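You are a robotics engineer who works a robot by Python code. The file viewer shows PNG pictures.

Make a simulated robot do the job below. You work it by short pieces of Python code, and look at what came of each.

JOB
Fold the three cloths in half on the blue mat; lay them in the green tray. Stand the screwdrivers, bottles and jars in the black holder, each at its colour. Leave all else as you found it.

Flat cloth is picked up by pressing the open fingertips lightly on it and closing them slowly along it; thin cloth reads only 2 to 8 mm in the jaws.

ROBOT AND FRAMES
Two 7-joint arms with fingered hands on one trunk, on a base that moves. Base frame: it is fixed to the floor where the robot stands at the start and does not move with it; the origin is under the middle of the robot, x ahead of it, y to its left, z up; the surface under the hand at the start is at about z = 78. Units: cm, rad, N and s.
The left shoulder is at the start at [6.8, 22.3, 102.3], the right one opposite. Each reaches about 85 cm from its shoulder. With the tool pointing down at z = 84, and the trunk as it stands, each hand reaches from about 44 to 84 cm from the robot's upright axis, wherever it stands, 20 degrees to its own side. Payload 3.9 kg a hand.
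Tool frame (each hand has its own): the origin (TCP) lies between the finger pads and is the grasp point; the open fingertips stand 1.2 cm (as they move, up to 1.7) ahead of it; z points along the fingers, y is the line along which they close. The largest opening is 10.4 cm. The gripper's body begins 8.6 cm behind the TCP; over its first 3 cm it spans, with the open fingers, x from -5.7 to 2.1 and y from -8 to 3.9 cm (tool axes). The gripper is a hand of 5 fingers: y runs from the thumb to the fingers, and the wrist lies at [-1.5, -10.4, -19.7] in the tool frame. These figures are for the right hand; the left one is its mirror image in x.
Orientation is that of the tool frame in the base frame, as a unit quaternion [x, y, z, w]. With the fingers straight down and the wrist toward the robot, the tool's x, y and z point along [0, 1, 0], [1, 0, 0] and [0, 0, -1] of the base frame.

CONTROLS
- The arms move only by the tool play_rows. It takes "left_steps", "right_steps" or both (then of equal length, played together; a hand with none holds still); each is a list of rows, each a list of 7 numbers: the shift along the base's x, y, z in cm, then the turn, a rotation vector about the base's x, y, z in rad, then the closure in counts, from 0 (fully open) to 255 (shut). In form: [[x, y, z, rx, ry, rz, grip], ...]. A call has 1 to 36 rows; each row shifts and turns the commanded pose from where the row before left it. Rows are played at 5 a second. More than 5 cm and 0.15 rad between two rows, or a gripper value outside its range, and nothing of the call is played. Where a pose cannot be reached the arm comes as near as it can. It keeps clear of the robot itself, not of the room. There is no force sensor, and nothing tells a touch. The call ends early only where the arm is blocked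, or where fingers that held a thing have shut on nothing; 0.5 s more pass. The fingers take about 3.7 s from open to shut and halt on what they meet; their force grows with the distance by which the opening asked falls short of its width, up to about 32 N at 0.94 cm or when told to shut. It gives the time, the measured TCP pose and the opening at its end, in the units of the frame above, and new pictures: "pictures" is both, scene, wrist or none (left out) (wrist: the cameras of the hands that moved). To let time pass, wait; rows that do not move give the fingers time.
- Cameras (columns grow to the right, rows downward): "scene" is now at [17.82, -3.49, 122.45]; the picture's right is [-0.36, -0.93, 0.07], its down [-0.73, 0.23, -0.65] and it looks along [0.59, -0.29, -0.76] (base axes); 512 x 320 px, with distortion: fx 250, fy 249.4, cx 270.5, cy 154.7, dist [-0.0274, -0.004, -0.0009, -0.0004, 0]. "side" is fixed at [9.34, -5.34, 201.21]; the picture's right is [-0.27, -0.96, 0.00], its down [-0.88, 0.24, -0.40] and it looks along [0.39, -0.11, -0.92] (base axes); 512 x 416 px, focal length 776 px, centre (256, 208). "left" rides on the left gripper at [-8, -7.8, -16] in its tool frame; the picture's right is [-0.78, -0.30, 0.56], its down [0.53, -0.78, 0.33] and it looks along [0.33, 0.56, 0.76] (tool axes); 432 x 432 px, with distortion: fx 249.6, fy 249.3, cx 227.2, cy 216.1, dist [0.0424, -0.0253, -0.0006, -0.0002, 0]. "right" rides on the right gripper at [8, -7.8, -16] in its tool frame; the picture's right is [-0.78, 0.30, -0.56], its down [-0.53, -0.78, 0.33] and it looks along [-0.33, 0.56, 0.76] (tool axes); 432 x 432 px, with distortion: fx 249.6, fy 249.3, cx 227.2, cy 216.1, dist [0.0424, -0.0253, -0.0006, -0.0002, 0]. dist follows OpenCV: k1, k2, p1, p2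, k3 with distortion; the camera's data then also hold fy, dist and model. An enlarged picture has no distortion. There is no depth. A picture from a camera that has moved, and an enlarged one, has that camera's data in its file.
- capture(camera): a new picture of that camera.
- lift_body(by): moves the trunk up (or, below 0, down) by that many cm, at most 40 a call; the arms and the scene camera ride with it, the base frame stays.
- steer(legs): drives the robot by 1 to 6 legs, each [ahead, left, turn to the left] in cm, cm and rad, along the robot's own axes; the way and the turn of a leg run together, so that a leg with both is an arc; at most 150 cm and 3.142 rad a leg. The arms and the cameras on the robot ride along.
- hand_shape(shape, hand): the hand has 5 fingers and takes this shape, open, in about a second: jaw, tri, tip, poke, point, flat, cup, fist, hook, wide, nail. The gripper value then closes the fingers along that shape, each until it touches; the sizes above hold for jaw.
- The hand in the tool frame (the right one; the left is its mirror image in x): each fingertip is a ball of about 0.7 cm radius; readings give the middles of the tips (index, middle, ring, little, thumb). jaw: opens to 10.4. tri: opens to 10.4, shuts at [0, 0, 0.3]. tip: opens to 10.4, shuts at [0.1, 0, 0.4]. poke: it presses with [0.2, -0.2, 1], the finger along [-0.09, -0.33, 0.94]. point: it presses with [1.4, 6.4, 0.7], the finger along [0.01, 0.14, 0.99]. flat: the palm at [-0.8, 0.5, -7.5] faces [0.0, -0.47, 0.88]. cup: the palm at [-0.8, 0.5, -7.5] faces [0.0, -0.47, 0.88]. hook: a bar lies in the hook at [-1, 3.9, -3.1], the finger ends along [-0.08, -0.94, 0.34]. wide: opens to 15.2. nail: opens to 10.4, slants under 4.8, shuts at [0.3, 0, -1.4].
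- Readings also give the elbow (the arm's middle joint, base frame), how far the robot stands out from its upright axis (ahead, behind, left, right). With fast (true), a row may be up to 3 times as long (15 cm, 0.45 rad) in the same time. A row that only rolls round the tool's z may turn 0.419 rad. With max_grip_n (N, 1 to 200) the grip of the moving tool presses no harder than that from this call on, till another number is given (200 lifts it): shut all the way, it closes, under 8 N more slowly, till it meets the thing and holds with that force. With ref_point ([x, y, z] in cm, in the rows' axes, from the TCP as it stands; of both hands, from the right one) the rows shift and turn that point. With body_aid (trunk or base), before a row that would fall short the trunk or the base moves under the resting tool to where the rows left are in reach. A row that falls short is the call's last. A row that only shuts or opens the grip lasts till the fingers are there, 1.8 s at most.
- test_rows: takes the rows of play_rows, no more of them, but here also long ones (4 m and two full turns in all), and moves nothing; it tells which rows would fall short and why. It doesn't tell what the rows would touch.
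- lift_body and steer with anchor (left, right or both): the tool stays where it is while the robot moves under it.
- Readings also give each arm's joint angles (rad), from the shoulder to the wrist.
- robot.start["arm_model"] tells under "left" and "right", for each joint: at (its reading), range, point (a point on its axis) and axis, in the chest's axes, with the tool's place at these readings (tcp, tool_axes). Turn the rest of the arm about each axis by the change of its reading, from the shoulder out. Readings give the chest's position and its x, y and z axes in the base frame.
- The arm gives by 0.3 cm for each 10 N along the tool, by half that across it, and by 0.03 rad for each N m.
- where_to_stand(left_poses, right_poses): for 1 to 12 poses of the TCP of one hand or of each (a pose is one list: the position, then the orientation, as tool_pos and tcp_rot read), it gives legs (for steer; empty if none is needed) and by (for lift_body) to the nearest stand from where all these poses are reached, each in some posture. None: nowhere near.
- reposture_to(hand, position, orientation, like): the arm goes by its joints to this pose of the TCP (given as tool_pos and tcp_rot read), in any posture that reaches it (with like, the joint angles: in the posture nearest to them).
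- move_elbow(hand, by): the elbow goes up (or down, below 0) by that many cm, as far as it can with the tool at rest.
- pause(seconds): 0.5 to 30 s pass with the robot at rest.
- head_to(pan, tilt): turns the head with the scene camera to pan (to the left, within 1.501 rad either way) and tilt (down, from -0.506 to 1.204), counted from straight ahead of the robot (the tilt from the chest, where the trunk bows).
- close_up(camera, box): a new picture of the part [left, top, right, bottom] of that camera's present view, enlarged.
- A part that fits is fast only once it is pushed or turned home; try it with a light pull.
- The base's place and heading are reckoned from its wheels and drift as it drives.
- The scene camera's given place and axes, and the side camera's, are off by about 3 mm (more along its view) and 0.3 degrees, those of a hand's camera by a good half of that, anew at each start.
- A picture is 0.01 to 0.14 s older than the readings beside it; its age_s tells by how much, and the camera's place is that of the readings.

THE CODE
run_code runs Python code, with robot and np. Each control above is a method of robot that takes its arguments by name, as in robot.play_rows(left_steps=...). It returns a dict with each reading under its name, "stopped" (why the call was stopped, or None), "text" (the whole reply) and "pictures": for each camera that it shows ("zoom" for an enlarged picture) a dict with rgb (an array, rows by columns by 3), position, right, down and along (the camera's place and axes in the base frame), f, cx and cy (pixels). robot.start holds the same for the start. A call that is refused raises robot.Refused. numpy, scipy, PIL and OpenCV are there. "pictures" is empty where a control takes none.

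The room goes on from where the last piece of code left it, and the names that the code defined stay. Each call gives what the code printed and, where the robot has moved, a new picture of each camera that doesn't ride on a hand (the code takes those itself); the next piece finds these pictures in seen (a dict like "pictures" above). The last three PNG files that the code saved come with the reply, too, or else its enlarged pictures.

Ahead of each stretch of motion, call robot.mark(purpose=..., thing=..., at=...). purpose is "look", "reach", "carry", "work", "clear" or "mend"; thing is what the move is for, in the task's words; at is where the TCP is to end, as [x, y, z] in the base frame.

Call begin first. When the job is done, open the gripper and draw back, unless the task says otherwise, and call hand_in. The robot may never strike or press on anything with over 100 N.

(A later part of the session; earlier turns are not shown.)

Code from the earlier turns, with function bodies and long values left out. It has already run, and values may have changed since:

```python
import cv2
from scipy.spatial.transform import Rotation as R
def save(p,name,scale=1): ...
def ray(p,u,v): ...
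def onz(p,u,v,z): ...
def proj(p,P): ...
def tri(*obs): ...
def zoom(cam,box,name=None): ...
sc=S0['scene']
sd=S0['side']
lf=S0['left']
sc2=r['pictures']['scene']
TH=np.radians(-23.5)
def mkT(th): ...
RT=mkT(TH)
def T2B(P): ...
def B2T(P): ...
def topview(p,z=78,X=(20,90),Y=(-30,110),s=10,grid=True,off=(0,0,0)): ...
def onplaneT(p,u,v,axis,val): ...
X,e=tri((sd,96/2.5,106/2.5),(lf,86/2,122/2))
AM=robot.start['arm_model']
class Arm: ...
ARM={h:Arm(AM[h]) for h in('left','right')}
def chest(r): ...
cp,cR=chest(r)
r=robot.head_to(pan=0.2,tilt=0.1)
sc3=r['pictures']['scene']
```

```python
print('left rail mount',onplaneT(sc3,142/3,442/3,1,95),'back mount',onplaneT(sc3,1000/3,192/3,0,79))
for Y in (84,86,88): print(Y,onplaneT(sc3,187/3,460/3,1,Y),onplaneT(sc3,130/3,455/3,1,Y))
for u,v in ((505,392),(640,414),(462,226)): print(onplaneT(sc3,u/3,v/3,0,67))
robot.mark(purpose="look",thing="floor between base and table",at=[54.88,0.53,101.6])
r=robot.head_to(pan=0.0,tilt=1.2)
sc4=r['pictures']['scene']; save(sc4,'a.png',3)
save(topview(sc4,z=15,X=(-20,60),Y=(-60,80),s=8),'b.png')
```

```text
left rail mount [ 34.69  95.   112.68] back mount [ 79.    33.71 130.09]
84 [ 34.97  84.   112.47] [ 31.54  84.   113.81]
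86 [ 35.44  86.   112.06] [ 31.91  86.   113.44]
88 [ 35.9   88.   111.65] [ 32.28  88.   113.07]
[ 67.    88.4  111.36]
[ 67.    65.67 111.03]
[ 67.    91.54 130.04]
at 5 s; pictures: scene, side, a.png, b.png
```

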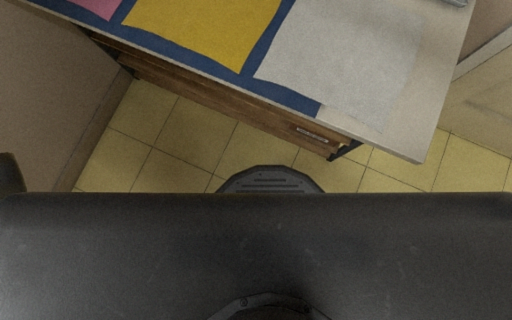

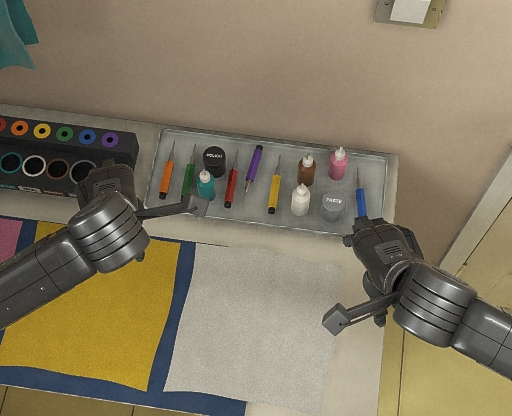

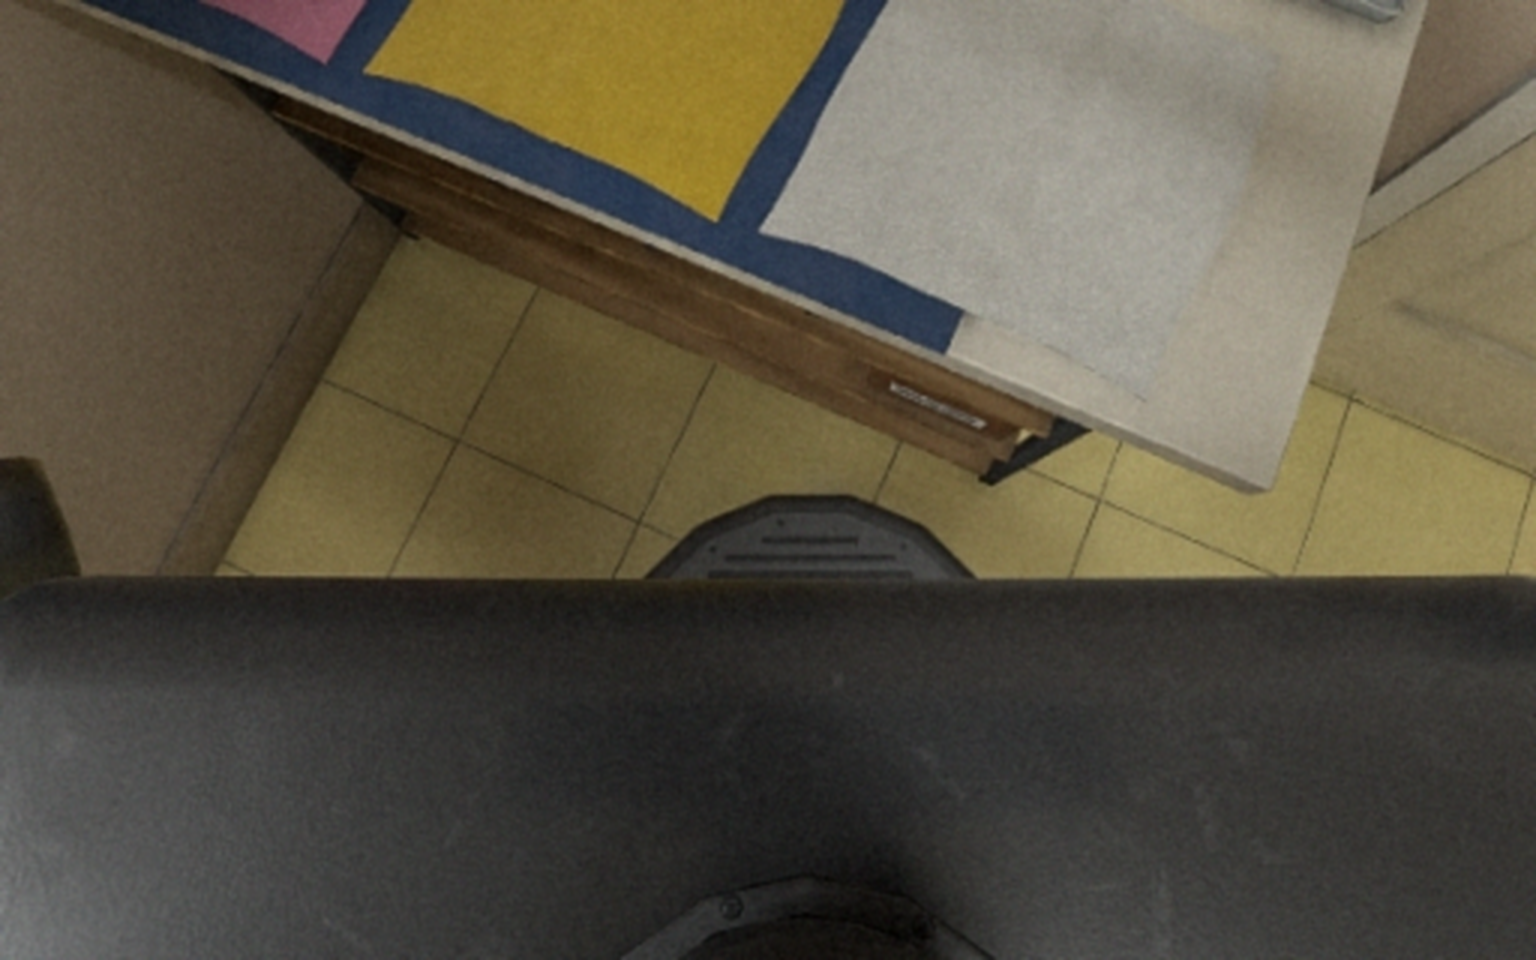

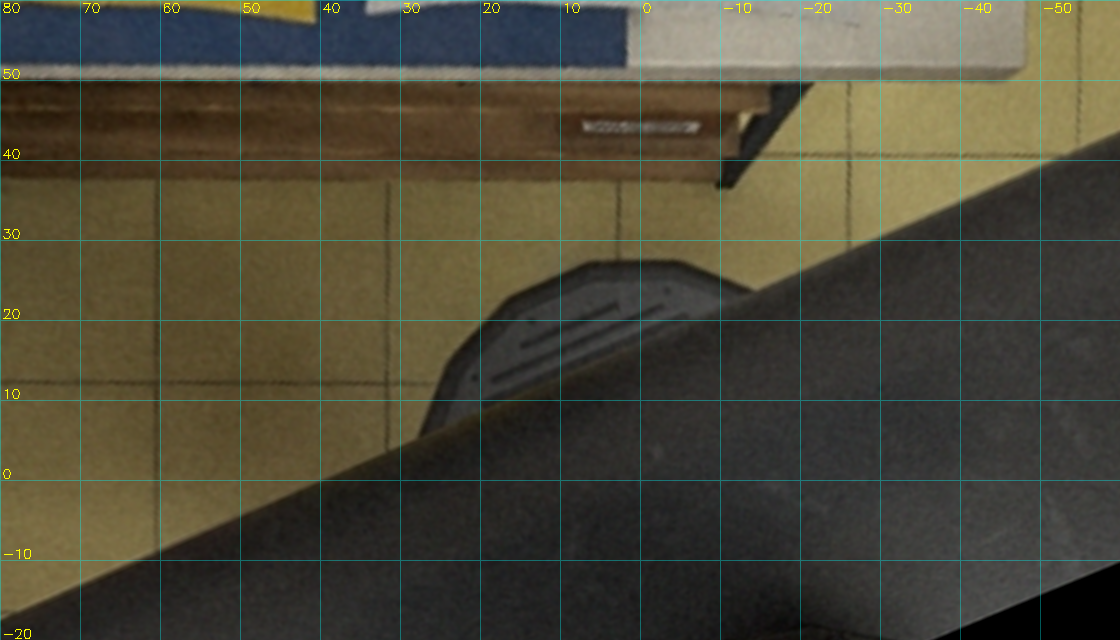

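```python
def Rtool(h,yaw=0,pitch=0,roll=0):
    # table-frame orientation; yaw about Z (deg), pitch: fingers swing forward, roll: top of hand leans outward
    R0=R.from_matrix(np.array([[0,1,0],[1,0,0],[0,0,-1.]]).T)
    sg=1 if h=='right' else -1
    return R.from_euler('z',yaw,degrees=True)*R.from_euler('y',-pitch,degrees=True)*R.from_euler('x',sg*roll,degrees=True)*R0
RZ=R.from_matrix(RT)
def cur(h,rr=None):
    rr=rr or r
    return np.array(rr[h+'_tool_pos']),R.from_quat(rr[h+'_tcp_rot'])
def longrows(h,poses,g=0):
    p,Q=cur(h);rows=[]
    for P,Qn in poses:
        rows.append(list(map(float,np.r_[P-p,(Qn*Q.inv()).as_rotvec()]))+[g]);p,Q=P,Qn
    return rows
def virt(stand,P,Q):
    # table pose as seen from a virtual stand (X,Y,heading deg) -> pose in the present robot's frame
    x,y,hd=r['robot x, y, heading']
    A=R.from_euler('z',hd)*R.from_euler('z',-stand[2],degrees=True)
    return A.apply(np.array(P,float)-[stand[0],stand[1],0])+[x,y,0],A*Q
st=(-2,27,0)
L=[virt(st,P,Q) for P,Q in [([44,68.5,90],Rtool('left',-5,0,4)),([44,68.5,79],Rtool('left',-5,0,4)),([56,79,89],Rtool('left',-5,30,4)),([46,79,81],Rtool('left',-5,35,4))]]
Rr=[virt(st,P,Q) for P,Q in [([44,50,90],Rtool('right',15,0,4)),([44,50,79],Rtool('right',15,0,4)),([56,60.5,89],Rtool('right',15,30,4)),([46,60.5,81],Rtool('right',15,35,4))]]
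t=robot.test_rows(left_steps=longrows('left',L),right_steps=longrows('right',Rr))
print(t)
```

```text
{'stopped': None, 'text': 'right hand would fall short: row 1, 2, 3, 4 (row 1: joint 2 at its end (1 is at the shoulder); short by 28.8 cm and 0.14 rad; no clear posture reaches the last pose from here; it does with the base 7.1 cm ahead and 7.1 to the left; it does with the tool turned by [0.087, 0.209, 0.122] rad about the base axes; with body_aid the robot looks for a place from which the rows are in reach)\nleft fingertips at the last pose, as now bent (base frame): [[53.0, 50.6, 84.2], [53.4, 52.3, 84.1], [53.5, 54.0, 84.4], [52.4, 55.7, 85.7], [43.5, 52.1, 77.6]]\nright fingertips at the last pose, as now bent (base frame): [[52.6, 35.0, 84.3], [53.2, 33.4, 84.2], [53.5, 31.7, 84.4], [52.7, 29.8, 85.8], [43.4, 32.0, 77.6]]', 'right hand would fall short': 'row 1, 2, 3, 4 (row 1: joint 2 at its end (1 is at the shoulder); short by 28.8 cm and 0.14 rad; no clear posture reaches the last pose from here; it does with the base 7.1 cm ahead and 7.1 to the left; it does with the tool turned by [0.087, 0.209, 0.122] rad about the base axes; with body_aid the robot looks for a place from which the rows are in reach)', 'left fingertips at the last pose, as now bent (base frame)': [[53.0, 50.6, 84.2], [53.4, 52.3, 84.1], [53.5, 54.0, 84.4], [52.4, 55.7, 85.7], [43.5, 52.1, 77.6]], 'right fingertips at the last pose, as now bent (base frame)': [[52.6, 35.0, 84.3], [53.2, 33.4, 84.2], [53.5, 31.7, 84.4], [52.7, 29.8, 85.8], [43.4, 32.0, 77.6]], 'pictures': {}}
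at 5 s; pictures: scene, side
```

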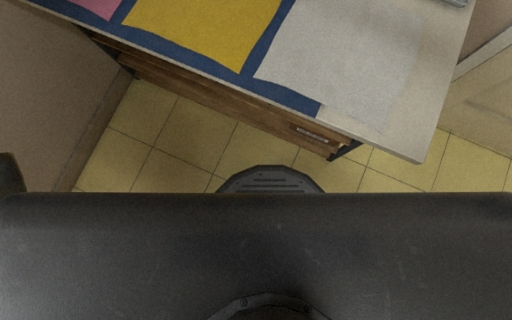

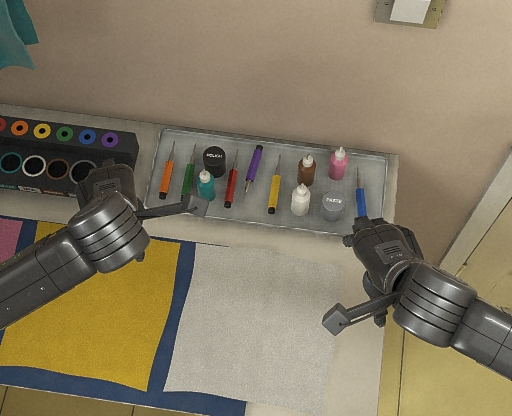

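```python
def rot(a,th):
    K=np.array([[0,-a[2],a[1]],[a[2],0,-a[0]],[-a[1],a[0],0]]);return np.eye(3)+np.sin(th)*K+(1-np.cos(th))*K@K
def cr(a,b): return np.array([a[1]*b[2]-a[2]*b[1],a[2]*b[0]-a[0]*b[2],a[0]*b[1]-a[1]*b[0]])
def sp1(a,u,v):
    u=u-a*(a@u);v=v-a*(a@v);return np.arctan2(a@cr(u,v),u@v)
def euler3(a1,a2,a3,M):
    v=M@a3;u=a3;c=a1@a2
    al=(c*(a2@u)-a1@v)/(c*c-1);be=(c*(a1@v)-a2@u)/(c*c-1);x=cr(a1,a2)
    g2=(1-al*al-be*be-2*al*be*c)/(x@x);out=[]
    for sg in(1,-1):
        z=al*a1+be*a2+sg*np.sqrt(max(g2,0))*x
        t2=sp1(a2,u,z);t1=sp1(a1,z,v)
        M3=(rot(a1,t1)@rot(a2,t2)).T@M
        out.append(np.array([t1,t2,sp1(a3,a2,M3@a2)]))
    return out
def wrapto(q,rng):
    m=rng.mean(1);return (q-m+np.pi)%(2*np.pi)-np.pi+m
for h,A in ARM.items():
    A.S=A.p[1];A.W=A.p[5];A.wt=A.R0.T@(A.W-A.t)
    A.q4=np.linspace(0.15,A.rng[3,1],200)
    A.d4=np.array([np.linalg.norm(A.p[3]+rot(A.a[3],q-A.q0[3])@(A.W-A.p[3])-A.S) for q in A.q4])
    print(h,A.wt,A.d4.max(),A.d4.min())
def sweep(h,p,Rt,phis=np.arange(-30,211,10),low=True):
    # chest frame; phi: 0 elbow down, 90 out, 180 up
    A=ARM[h];W=p+Rt@A.wt;n=W-A.S;d=np.linalg.norm(n);n=n/d
    if d>A.d4.max() or d<A.d4.min(): return []
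    q4=np.interp(-d,-A.d4,A.q4);R4=rot(A.a[3],q4-A.q0[3])
    w0=A.p[3]+R4@(A.W-A.p[3])-A.S;w0/=np.linalg.norm(w0);e0=A.p[3]-A.S;e0=e0-w0*(e0@w0);e0/=np.linalg.norm(e0)
    F0=np.stack([w0,e0,cr(w0,e0)],1)
    dn=np.array([0,0,-1.]);dn=dn-n*(dn@n);dn/=np.linalg.norm(dn);ou=cr(n,dn)*(1 if h=='left' else -1)
    res=[]
    for ph in phis:
        e=np.cos(np.radians(ph))*dn+np.sin(np.radians(ph))*ou
        M=np.stack([n,e,cr(n,e)],1)@F0.T
        for s in euler3(A.a[0],A.a[1],A.a[2],M):
            qs=wrapto(s+A.q0[:3],A.rng[:3])
            if low and abs(qs[1])>np.pi/2: continue
            for w in euler3(A.a[4],A.a[5],A.a[6],(M@R4).T@Rt@A.R0.T):
                q=np.r_[qs,q4,wrapto(w+A.q0[4:],A.rng[4:])]
                mg=min((q-A.rng[:,0]).min(),(A.rng[:,1]-q).min())
                if mg>0: res.append((ph,q,mg,A.S+M@(A.p[3]-A.S),d))
    return res
CH=(np.array([3.14,0,103.07]),0.207)
def chestT(st,ch=None):
    ch=ch or CH
    H=R.from_euler('z',st[2],degrees=True)
    return H.apply(ch[0])+[st[0],st[1],0],(H*R.from_euler('y',ch[1])).as_matrix()
def opts(h,st,P,Q,ch=None,**k):
    c,M=chestT(st,ch)
    return [(ph,q,mg,c+M@e,d) for ph,q,mg,e,d in sweep(h,M.T@(np.array(P,float)-c),M.T@Q.as_matrix(),**k)]
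def show(h,st,P,Q,ch=None,sg=-1,step=20):
    o=[x for x in opts(h,st,P,Q,ch,phis=np.arange(0,181,step)) if np.sign(x[1][5])==sg]
    print(h,P,'d=%.0f'%o[0][4] if o else 'NONE')
    for ph,q,mg,e,d in o: print('   ',ph,q,'%.2f'%mg,e.round(0))
st=(-2,30,0)
show('left',st,[44,68.5,79],Rtool('left',-5,0,4));show('right',st,[44,50,79],Rtool('right',15,0,4))
show('left',st,[46,79,81],Rtool('left',-5,35,4));show('right',st,[46,60.5,81],Rtool('right',15,35,4))
show('left',st,[44,13.5,79],Rtool('left',-5,0,4));show('right',st,[44,-5.5,79],Rtool('right',15,0,4))
st=(7,30,22)
show('left',st,[75,84,89],Rtool('left',0,35,4));show('right',st,[75,65.5,89],Rtool('right',20,35,4))
show('left',st,[64,84,83],Rtool('left',0,35,4));show('right',st,[64,65.5,83],Rtool('right',20,35,4))
```

```text
left [  1.5  -10.45 -19.73] 63.12357976272757 23.393930901808265
right [ -1.49 -10.45 -19.73] 63.12005062970659 23.391376771842843
left [44, 68.5, 79] d=35
    0 [ 0.57  0.35  0.49  2.09  0.59 -1.97 -0.22] 0.04 [17. 65. 74.]
    20 [ 0.43  0.62  0.36  2.09  0.82 -1.77  0.03] 0.24 [13. 72. 77.]
    40 [ 0.31  0.89  0.25  2.09  0.99 -1.52  0.22] 0.43 [ 9. 78. 82.]
    60 [ 0.2   1.18  0.15  2.09  1.12 -1.25  0.37] 0.43 [ 7. 83. 90.]
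    80 [ 0.05  1.46  0.1   2.09  1.22 -0.96  0.51] 0.43 [ 6. 85. 99.]
right [44, 50, 79] d=47
    40 [ 1.04 -0.32 -1.    1.57  0.12 -1.77  0.9 ] 0.08 [28. 20. 83.]
    60 [ 1.26 -0.21 -1.2   1.57  0.4  -1.7   1.15] 0.19 [33. 16. 87.]
    80 [ 1.49 -0.15 -1.42  1.57  0.66 -1.57  1.37] 0.25 [36. 15. 94.]
    100 [ 1.73 -0.14 -1.64  1.57  0.88 -1.39  1.56] 0.26 [ 37.  14. 101.]
    120 [ 1.96 -0.18 -1.86  1.57  1.07 -1.18  1.71] 0.22 [ 36.  16. 108.]
    140 [ 2.19 -0.27 -2.07  1.57  1.26 -0.95  1.82] 0.13 [ 34.  18. 114.]
left [46, 79, 81] d=40
    0 [ 0.32  0.39  0.86  1.92  1.11 -1.33 -0.61] 0.60 [ 9. 66. 73.]
    20 [ 0.09  0.58  0.75  1.92  1.25 -1.05 -0.49] 0.60 [ 3. 72. 76.]
    40 [-0.14  0.79  0.68  1.92  1.38 -0.77 -0.4 ] 0.60 [-1. 77. 81.]
    60 [-0.42  1.01  0.69  1.92  1.52 -0.48 -0.34] 0.60 [-3. 81. 88.]
    80 [-0.85  1.21  0.85  1.92  1.77 -0.18 -0.4 ] 0.30 [-3. 84. 96.]
    160 [ 2.8   0.84  2.47  1.92 -1.27 -1.01 -2.87] 0.10 [ 17.  78. 119.]
    180 [ 2.56  0.63  2.41  1.92 -1.14 -1.28 -2.75] 0.15 [ 24.  73. 119.]
right [46, 60.5, 81] NONE
left [44, 13.5, 79] d=46
    40 [ 1.02 -0.28 -1.01  1.65  0.06 -1.88  1.02] 0.12 [28. 42. 82.]
    60 [ 1.24 -0.17 -1.21  1.65  0.36 -1.83  1.29] 0.18 [33. 45. 87.]
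    80 [ 1.48 -0.11 -1.42  1.65  0.63 -1.7   1.53] 0.30 [36. 47. 93.]
    100 [ 1.73 -0.1  -1.64  1.65  0.87 -1.52  1.73] 0.31 [ 37.  47. 101.]
    120 [ 1.97 -0.14 -1.86  1.65  1.07 -1.3   1.88] 0.26 [ 37.  46. 108.]
    140 [ 2.2  -0.24 -2.07  1.65  1.26 -1.06  1.99] 0.17 [ 34.  43. 114.]
    160 [ 2.42 -0.37 -2.25  1.65  1.44 -0.8   2.06] 0.03 [ 30.  39. 119.]
right [44, -5.5, 79] d=35
    0 [ 0.58  0.33  0.46  2.08  0.66 -2.   -0.31] 0.01 [18. -4. 74.]
    20 [ 0.46  0.6   0.32  2.08  0.9  -1.78 -0.07] 0.23 [ 13. -11.  77.]
    40 [ 0.36  0.88  0.19  2.08  1.07 -1.52  0.1 ] 0.43 [ 10. -18.  82.]
    60 [ 0.29  1.17  0.06  2.08  1.2  -1.24  0.23] 0.43 [  8. -22.  90.]
    80 [ 0.39  1.45 -0.24  2.08  1.31 -0.94  0.34] 0.43 [  8. -25.  99.]
left [75, 84, 89] d=60
    0 [ 1.37  0.2   0.04  0.71  0.86 -0.88 -0.75] 0.60 [31. 71. 92.]
    20 [ 1.39  0.32 -0.29  0.71  1.12 -0.78 -0.66] 0.68 [29. 74. 92.]
    40 [ 1.44  0.42 -0.64  0.71  1.4  -0.66 -0.6 ] 0.68 [27. 76. 94.]
    60 [ 1.54  0.5  -1.02  0.71  1.72 -0.53 -0.6 ] 0.68 [27. 77. 96.]
    80 [ 1.67  0.54 -1.41  0.71  2.14 -0.41 -0.69] 0.68 [26. 78. 99.]
    100 [ 1.8   0.54 -1.81  0.71  2.71 -0.33 -0.95] 0.16 [ 26.  78. 103.]
    140 [ 2.01  0.4  -2.56  0.71 -2.26 -0.39 -1.66] 0.00 [ 28.  76. 108.]
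right [75, 65.5, 89] d=57
    20 [ 1.21 -0.32 -0.48  1.03 -0.45 -0.98  0.74] 0.09 [43. 32. 87.]
    40 [ 1.31 -0.18 -0.77  1.03 -0.26 -1.05  0.94] 0.22 [46. 30. 89.]
    60 [ 1.44 -0.08 -1.06  1.03 -0.06 -1.07  1.14] 0.32 [49. 28. 93.]
    80 [ 1.6  -0.02 -1.36  1.03  0.15 -1.07  1.34] 0.38 [51. 27. 97.]
    100 [ 1.76 -0.01 -1.66  1.03  0.35 -1.02  1.54] 0.39 [ 51.  26. 102.]
    120 [ 1.92 -0.05 -1.97  1.03  0.54 -0.95  1.74] 0.35 [ 50.  27. 106.]
    140 [ 2.06 -0.14 -2.26  1.03  0.72 -0.84  1.92] 0.26 [ 48.  29. 110.]
    160 [ 2.18 -0.26 -2.55  1.03  0.9  -0.71  2.1 ] 0.02 [ 46.  32. 113.]
left [64, 84, 83] d=52
    0 [ 0.94  0.26  0.18  1.31  0.87 -1.07 -0.65] 0.66 [23. 70. 80.]
    20 [ 0.93  0.46 -0.1   1.31  1.05 -0.89 -0.5 ] 0.87 [19. 75. 82.]
    40 [ 0.99  0.66 -0.41  1.31  1.23 -0.69 -0.37] 1.06 [16. 79. 85.]
    60 [ 1.15  0.83 -0.8   1.31  1.43 -0.48 -0.28] 1.20 [14. 82. 90.]
    80 [ 1.43  0.93 -1.3   1.31  1.69 -0.26 -0.27] 1.17 [14. 84. 96.]
    100 [ 1.77  0.93 -1.86  1.31  2.86 -0.07 -1.17] 0.01 [ 15.  85. 102.]
    120 [ 2.04  0.82 -2.36  1.31 -1.76 -0.22 -2.58] 0.21 [ 18.  83. 107.]
right [64, 65.5, 83] d=51
    20 [ 0.9  -0.32 -0.68  1.37 -0.62 -1.14  0.83] 0.08 [37. 31. 80.]
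    40 [ 1.06 -0.18 -0.92  1.37 -0.43 -1.26  1.04] 0.23 [42. 28. 82.]
    60 [ 1.24 -0.07 -1.18  1.37 -0.23 -1.33  1.27] 0.33 [47. 26. 86.]
    80 [ 1.45 -0.01 -1.44  1.37 -0.02 -1.36  1.5 ] 0.39 [50. 26. 92.]
    100 [ 1.66 -0.02 -1.72  1.37  0.2  -1.34  1.73] 0.38 [51. 27. 98.]
    120 [ 1.86 -0.08 -1.99  1.37  0.4  -1.27  1.96] 0.33 [ 50.  28. 104.]
    140 [ 2.05 -0.19 -2.24  1.37  0.59 -1.16  2.18] 0.22 [ 48.  31. 110.]
    160 [ 2.2  -0.34 -2.48  1.37  0.76 -1.02  2.38] 0.07 [ 44.  34. 113.]
at 5 s; pictures: none, as the robot has not moved
```

```python
def segd_edge(a,b):
    # least distance from a segment to the table slab (X>29,z in 75..78)
    t=np.linspace(0,1,12)[:,None];P=a+(b-a)*t
    return np.hypot(np.maximum(29-P[:,0],0),np.maximum(P[:,2]-78,0)).min()
def segd_towel(a,b):
    t=np.linspace(0,1,12)[:,None];P=a+(b-a)*t
    return np.sqrt(np.maximum(P[:,0]-36,0)**2+np.maximum(82.5-P[:,1],0)**2+np.maximum(91.5-P[:,2],0)**2).min()
def okphis(h,st,P,Q,ch):
    W=np.array(P)+Q.apply(ARM[h].wt);c,M=chestT(st,ch);S=c+M@ARM[h].S;out=[]
    for ph,q,mg,e,d in opts(h,st,P,Q,ch,phis=np.arange(0,121,15)):
        if q[5]<0 and mg>0.1 and 25.5<d<61.5 and segd_edge(e,W)>8 and min(segd_towel(e,W),segd_towel(S,e))>7.5: out.append(ph)
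    return out
def pair(X,Yc,z,pitch,half=9.2): return [('left',[X,Yc+half,z],Rtool('left',0,pitch,4)),('right',[X,Yc-half,z],Rtool('right',20,pitch,4))]
def foldp(Y0,Y1): return pair(44,Y0,79,0)+pair(56,Y1,89,20)+pair(47,Y1,81,30)
jobs=dict(pink=foldp(59.5,69.5),yellow=foldp(31.5,43),white=foldp(4,16.5),tray=pair(75,74.7,88,30,8.5)+pair(64,74.7,83,30,8.5),pickP=pair(46,69.5,79,0),pickY=pair(46,43,79,0),pickW=pair(46,16.5,79,0))
def score(st,poses,ch):
    m=99
    for h,P,Q in poses:
        m=min(m,len(okphis(h,st,P,Q,ch)))
        if m==0: break
    return m
import time;t0=time.time()
for ch in (CH,(np.array([1.,0,113]),0.08)):
    print('CH',ch)
    for n,ps in jobs.items():
        res=[]
        for X0 in (-10,-4,2,7):
            for Y0 in range(-5,46,5):
                for hd in (0,12,24,36):
                    s_=score((X0,Y0,hd),ps,ch)
                    if s_>0: res.append((s_,X0,Y0,hd))
        jobs_res=sorted(res,reverse=True)
        print(n,len(res),jobs_res[:14])
        globals().setdefault('RES',{})[(ch[0][2],n)]={x[1:]:x[0] for x in res}
print(time.time()-t0)
```

```text
CH (array([  3.14,   0.  , 103.07]), 0.207)
pink 0 []
yellow 74 [(6, -10, 20, 0), (6, -10, 15, 0), (5, -4, -5, 24), (5, -10, 35, 12), (5, -10, 30, 12), (5, -10, 30, 0), (5, -10, 25, 12), (5, -10, 25, 0), (5, -10, 20, 24), (5, -10, 20, 12), (5, -10, 15, 24), (5, -10, 15, 12), (5, -10, 10, 24), (5, -10, 10, 12)]
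white 36 [(8, -10, 0, 0), (7, -10, 25, 0), (7, -10, 20, 0), (7, -10, 15, 0), (7, -10, 10, 0), (6, -10, 30, 0), (6, -10, 15, 12), (6, -10, 10, 12), (6, -10, 5, 0), (6, -10, -5, 0), (5, -4, 30, 0), (5, -4, 25, 0), (5, -10, 20, 12), (5, -10, 5, 12)]
tray 0 []
pickP 0 []
pickY 110 [(7, -10, 20, 0), (7, -10, 0, 24), (6, -4, 5, 12), (6, -4, 0, 24), (6, -4, -5, 36), (6, -10, 25, 0), (6, -10, 15, 0), (6, -10, 10, 12), (6, -10, 5, 24), (6, -10, 5, 12), (5, 7, 5, 12), (5, 7, 0, 24), (5, 7, -5, 36), (5, 7, -5, 24)]
pickW 88 [(8, -10, 15, 0), (7, -10, 35, 0), (7, -10, 20, 0), (7, -10, 10, 0), (7, -10, -5, 0), (6, -10, 40, 0), (6, -10, 30, 0), (6, -10, 25, 12), (6, -10, 25, 0), (6, -10, 0, 0), (5, -4, 45, 0), (5, -4, 40, 0), (5, -4, 35, 0), (5, -4, 30, 12)]
CH (array([  1.,   0., 113.]), 0.08)
pink 0 []
yellow 110 [(9, -4, 20, 12), (9, -10, 25, 24), (9, -10, 25, 12), (9, -10, 20, 24), (9, -10, 20, 12), (9, -10, 15, 24), (9, -10, 10, 24), (8, 2, 20, 0), (8, 2, 15, 12), (8, -4, 25, 24), (8, -4, 20, 24), (8, -4, 20, 0), (8, -4, 15, 24), (8, -4, 15, 12)]
white 73 [(9, 2, 10, 0), (9, 2, 5, 0), (9, -4, 15, 0), (9, -4, 10, 0), (9, -4, 5, 12), (9, -4, 5, 0), (9, -4, 0, 12), (9, -4, 0, 0), (9, -4, -5, 12), (9, -10, 15, 0), (9, -10, 10, 0), (9, -10, 5, 12), (9, -10, 5, 0), (9, -10, 0, 12)]
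tray 0 []
pickP 0 []
pickY 134 [(9, 2, 0, 36), (9, -4, 25, 12), (9, -4, 20, 12), (9, -4, 15, 24), (9, -4, 10, 24), (9, -4, 0, 36), (9, -10, 35, 24), (9, -10, 30, 24), (9, -10, 30, 12), (9, -10, 25, 24), (9, -10, 25, 12), (9, -10, 20, 36), (9, -10, 20, 24), (9, -10, 20, 12)]
pickW 118 [(9, 7, 20, 0), (9, 7, 15, 0), (9, 2, 25, 0), (9, 2, 20, 0), (9, 2, 15, 12), (9, 2, 15, 0), (9, 2, 10, 12), (9, 2, 10, 0), (9, 2, 5, 0), (9, -4, 30, 0), (9, -4, 25, 0), (9, -4, 20, 12), (9, -4, 20, 0), (9, -4, 15, 12)]
10.955682039260864
at 5 s; pictures: none, as the robot has not moved
```

```python
robot.mark(purpose="look",thing="floor to the left, before driving",at=[54.88,0.53,101.6])
r=robot.head_to(pan=1.5,tilt=0.55)
sc5=r['pictures']['scene']; save(sc5,'a.png',2)
save(topview(sc5,z=0,X=(-100,60),Y=(-20,120),s=5),'b.png')
```

```text
at 7 s; pictures: scene, side, a.png, b.png
```

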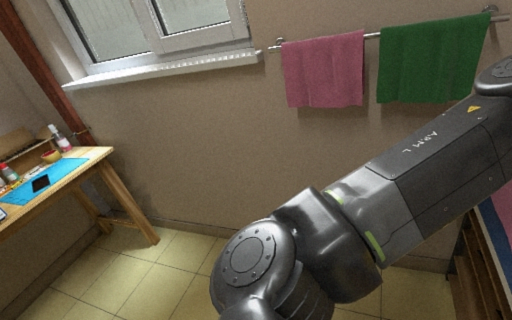

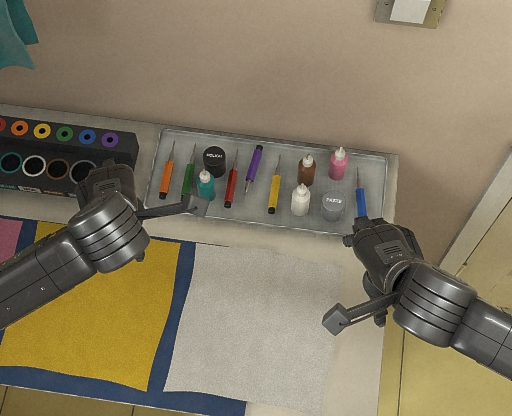

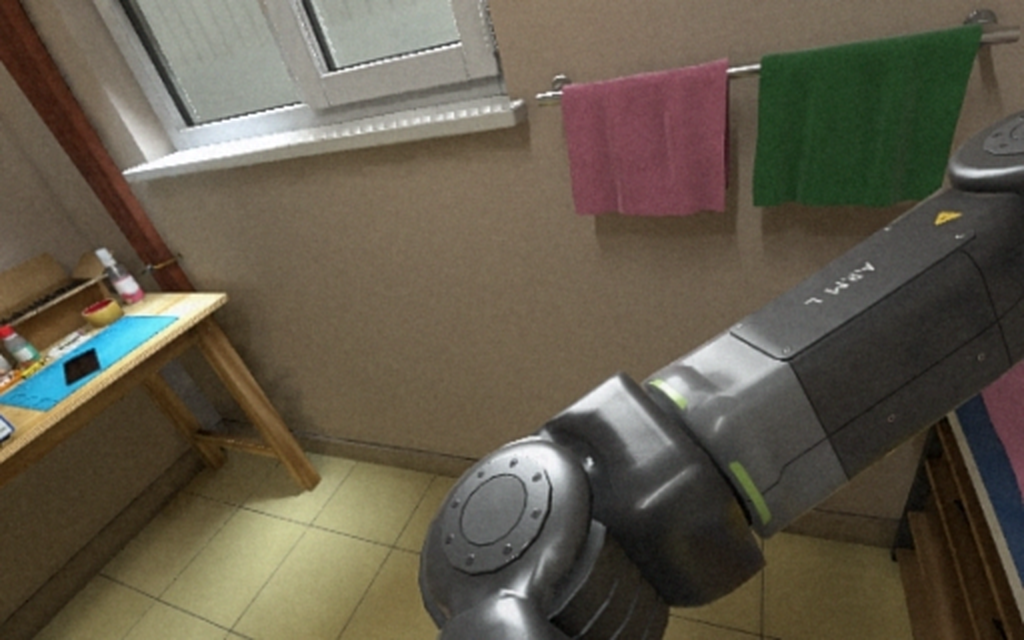

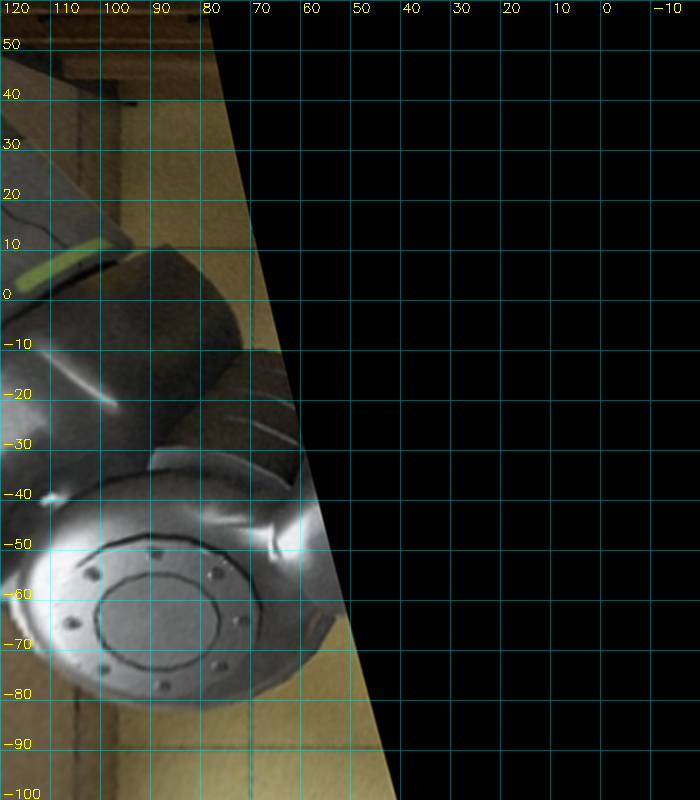

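```python
def standT(rr=None):
    x,y,hd=(rr or r)['robot x, y, heading'];p=B2T([x,y,0]);return np.array([p[0],p[1],np.degrees(hd-TH)])
def leg_to(st):
    s0=standT();d=np.array(st[:2])-s0[:2];a=np.radians(s0[2])
    return [float(d[0]*np.cos(a)+d[1]*np.sin(a)),float(-d[0]*np.sin(a)+d[1]*np.cos(a)),float(np.radians(st[2]-s0[2]))]
def status(rr=None):
    rr=rr or r
    print('t',rr['clock'],'stop',rr['stopped'],'stand',standT(rr),'chest',B2T(rr['chest position']))
    for h in('left','right'):
        print(h,'T',B2T(rr[h+'_tool_pos']),'w',rr[h+'_width'],'elb',B2T(rr[h+'_elbow']).round(0),'q',np.array(rr[h+'_joint angles']))
robot.mark(purpose="reach",thing="pink cloth",at=list(T2B([44,69,90])))
r=robot.head_to(pan=0.15,tilt=0.75)
r=robot.steer(legs=[leg_to((-6,24,standT()[2]))]);status()
r=robot.lift_body(by=10);print(r['text']);status()
sc6=robot.capture(camera='scene')['pictures']['scene'];save(sc6,'a.png',2);save(topview(sc6),'b.png')
```

```text
t 10.9 stop None stand [-7.08 24.33 23.39] chest [ -3.58  25.32 103.07]
left T [ 43.7   46.49 101.58] w 10.36 elb [ 16.  66. 112.] q [ 2.06  0.29 -1.32  1.61  1.23 -1.72  1.24]
right T [ 39.    13.22 101.89] w 10.36 elb [ 17. -20. 120.] q [ 0.45  2.12  0.33  2.33  1.87 -1.14  0.89]
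clock: 12.7
left_tool_pos: [58.66, 25.13, 111.46]
left_tcp_rot: [0.708, 0.706, -0.001, -0.004]
left_width: 10.36
left_shape: jaw
left_fingertips: [[-0.64, 5.84, 0.28], [1.14, 5.98, 0.31], [2.76, 6.0, -0.01], [4.29, 5.73, -2.0], [-0.02, -5.96, 0.18]]
left_joint angles: [1.641, 0.154, -0.963, 1.473, 0.845, -1.899, 0.99]
left_elbow: [39.5, 50.3, 114.3]
right_tool_pos: [41.1, -3.54, 111.76]
right_tcp_rot: [0.708, 0.706, -0.001, -0.004]
right_width: 10.36
right_shape: jaw
right_fingertips: [[0.58, 5.83, 0.38], [-1.13, 5.87, 0.42], [-2.8, 5.88, 0.02], [-4.34, 5.68, -1.93], [0.02, -5.94, 0.19]]
right_joint angles: [0.15, 2.187, 0.351, 2.244, 1.829, -1.033, 0.885]
right_elbow: [7.1, -23.9, 132.9]
trunk travel left (down, up): [-25.1, 14.0]
robot x, y, heading: [3.22, 25.13, -0.002]
stands out: [63.0, 39.0, 33.0, 57.0]
chest position: [3.0, 24.55, 113.52]
chest axes: [[0.9973, -0.0025, -0.074], [0.0026, 1.0, 0.0015], [0.074, -0.0017, 0.9973]]
head pan, tilt: [0.15, 0.752]
t 12.7 stop None stand [-7.07 24.33 23.39] chest [ -7.04  23.71 113.52]
left T [ 43.77  46.44 111.46] w 10.36 elb [ 16.  62. 114.] q [ 1.64  0.15 -0.96  1.47  0.84 -1.9   0.99]
right T [ 39.1   13.14 111.76] w 10.36 elb [ 16. -19. 133.] q [ 0.15  2.19  0.35  2.24  1.83 -1.03  0.89]
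at 13 s; pictures: scene, side, a.png, b.png
```

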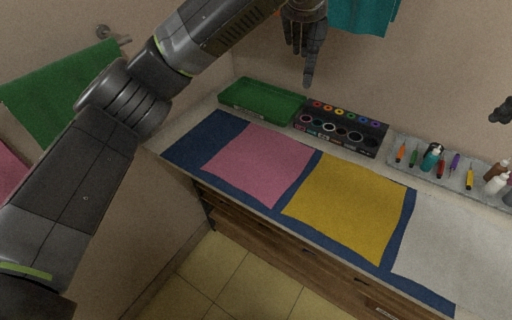

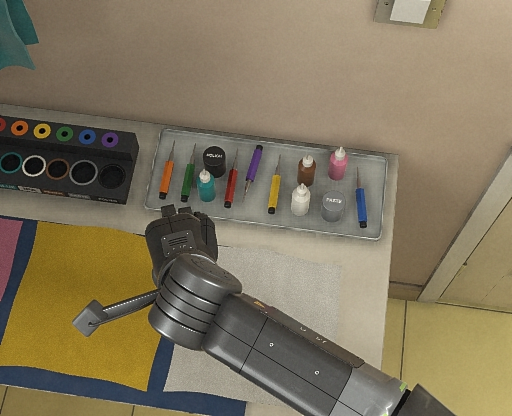

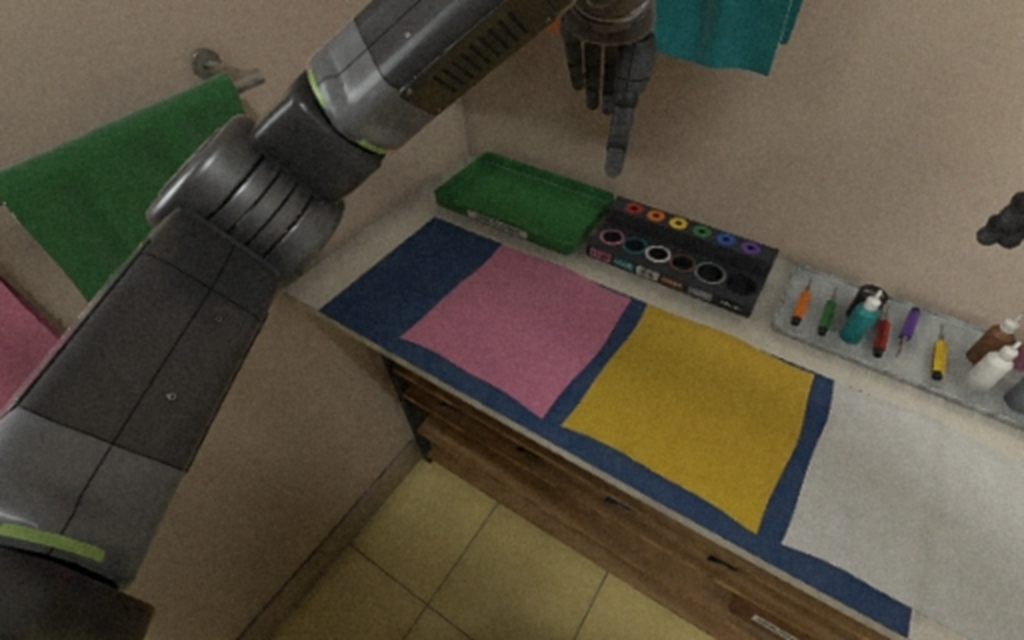

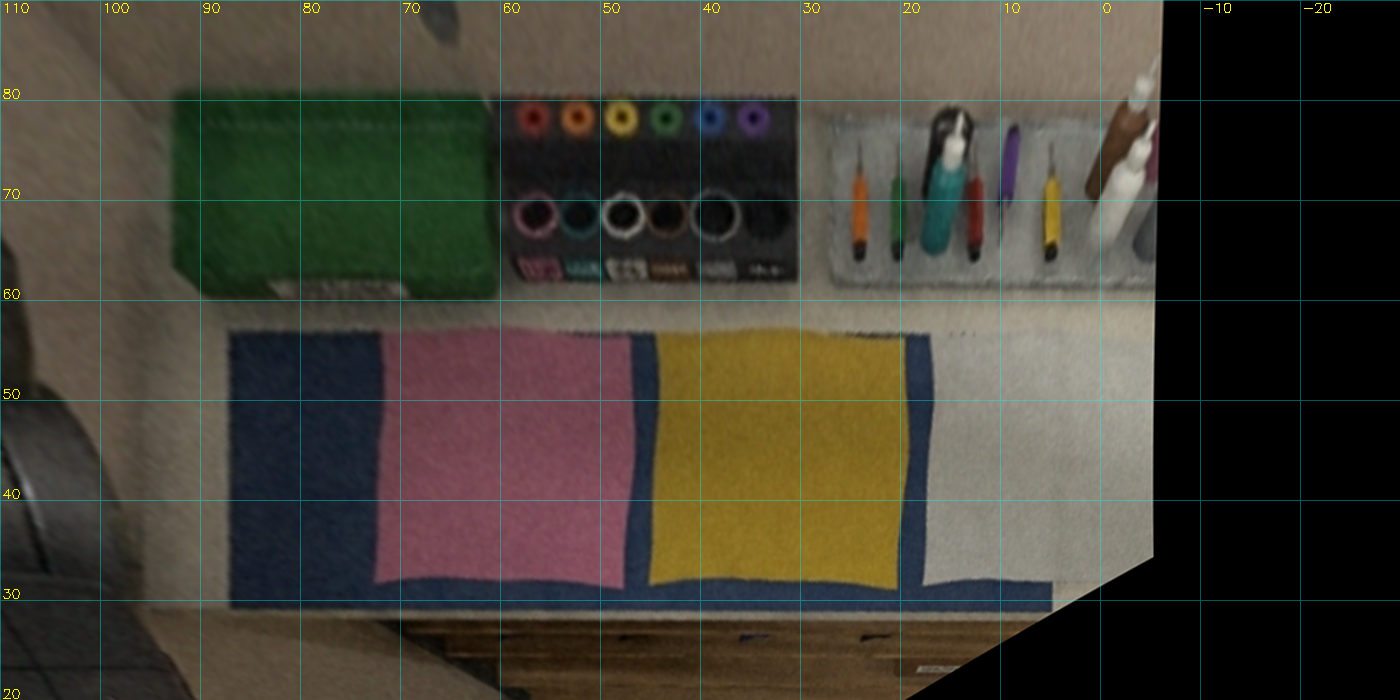

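```python
ZS={}
for n,b in dict(h1=[0,105,90,190],h2=[60,115,150,205],t1=[145,120,235,210],t2=[205,130,295,220],t3=[275,135,365,228],t4=[325,145,415,245]).items():
    ZS[n]=zoom('side',b)
sd2=robot.capture(camera='side')['pictures']['side']
for n,o in dict(railend=[(sc3,187/3,460/3),(sc6,262/2,77/2),(sc5,1018/2,37/2)],mount=[(sc3,142/3,442/3),(sc6,206/2,63/2),(sc5,982/2,20/2)],gBL=[(sc2,345/3,225/3),(sc6,88/2,300/2),(sc5,753/2,205/2)],tealBR=[(sd,86/2.5,172/2.5),(sc6,768/2,73/2)]).items():
    X,e=tri(*o);print(n,B2T(X),np.array(e))
zg=zoom('scene',[205,65,325,140],'a.png')
im=np.vstack([np.hstack([ZS['h1']['rgb'],ZS['h2']['rgb'],ZS['t1']['rgb']]),np.hstack([ZS['t2']['rgb'],ZS['t3']['rgb'],ZS['t4']['rgb']])]);save(im,'b.png')
save(topview(zg,z=81,X=(55,85),Y=(55,97),s=24),'c.png')
```

```text
railend [ 35.11  87.29 111.5 ] [0.68 0.41 0.91]
mount [ 34.14  96.13 112.16] [0.83 0.56 0.88]
gBL [  7.48 105.06  86.23] [1.49 2.56 1.09]
tealBR [ 67.16  38.42 110.18] [0.38 0.38]
at 13 s; pictures: a.png, b.png, c.png
```

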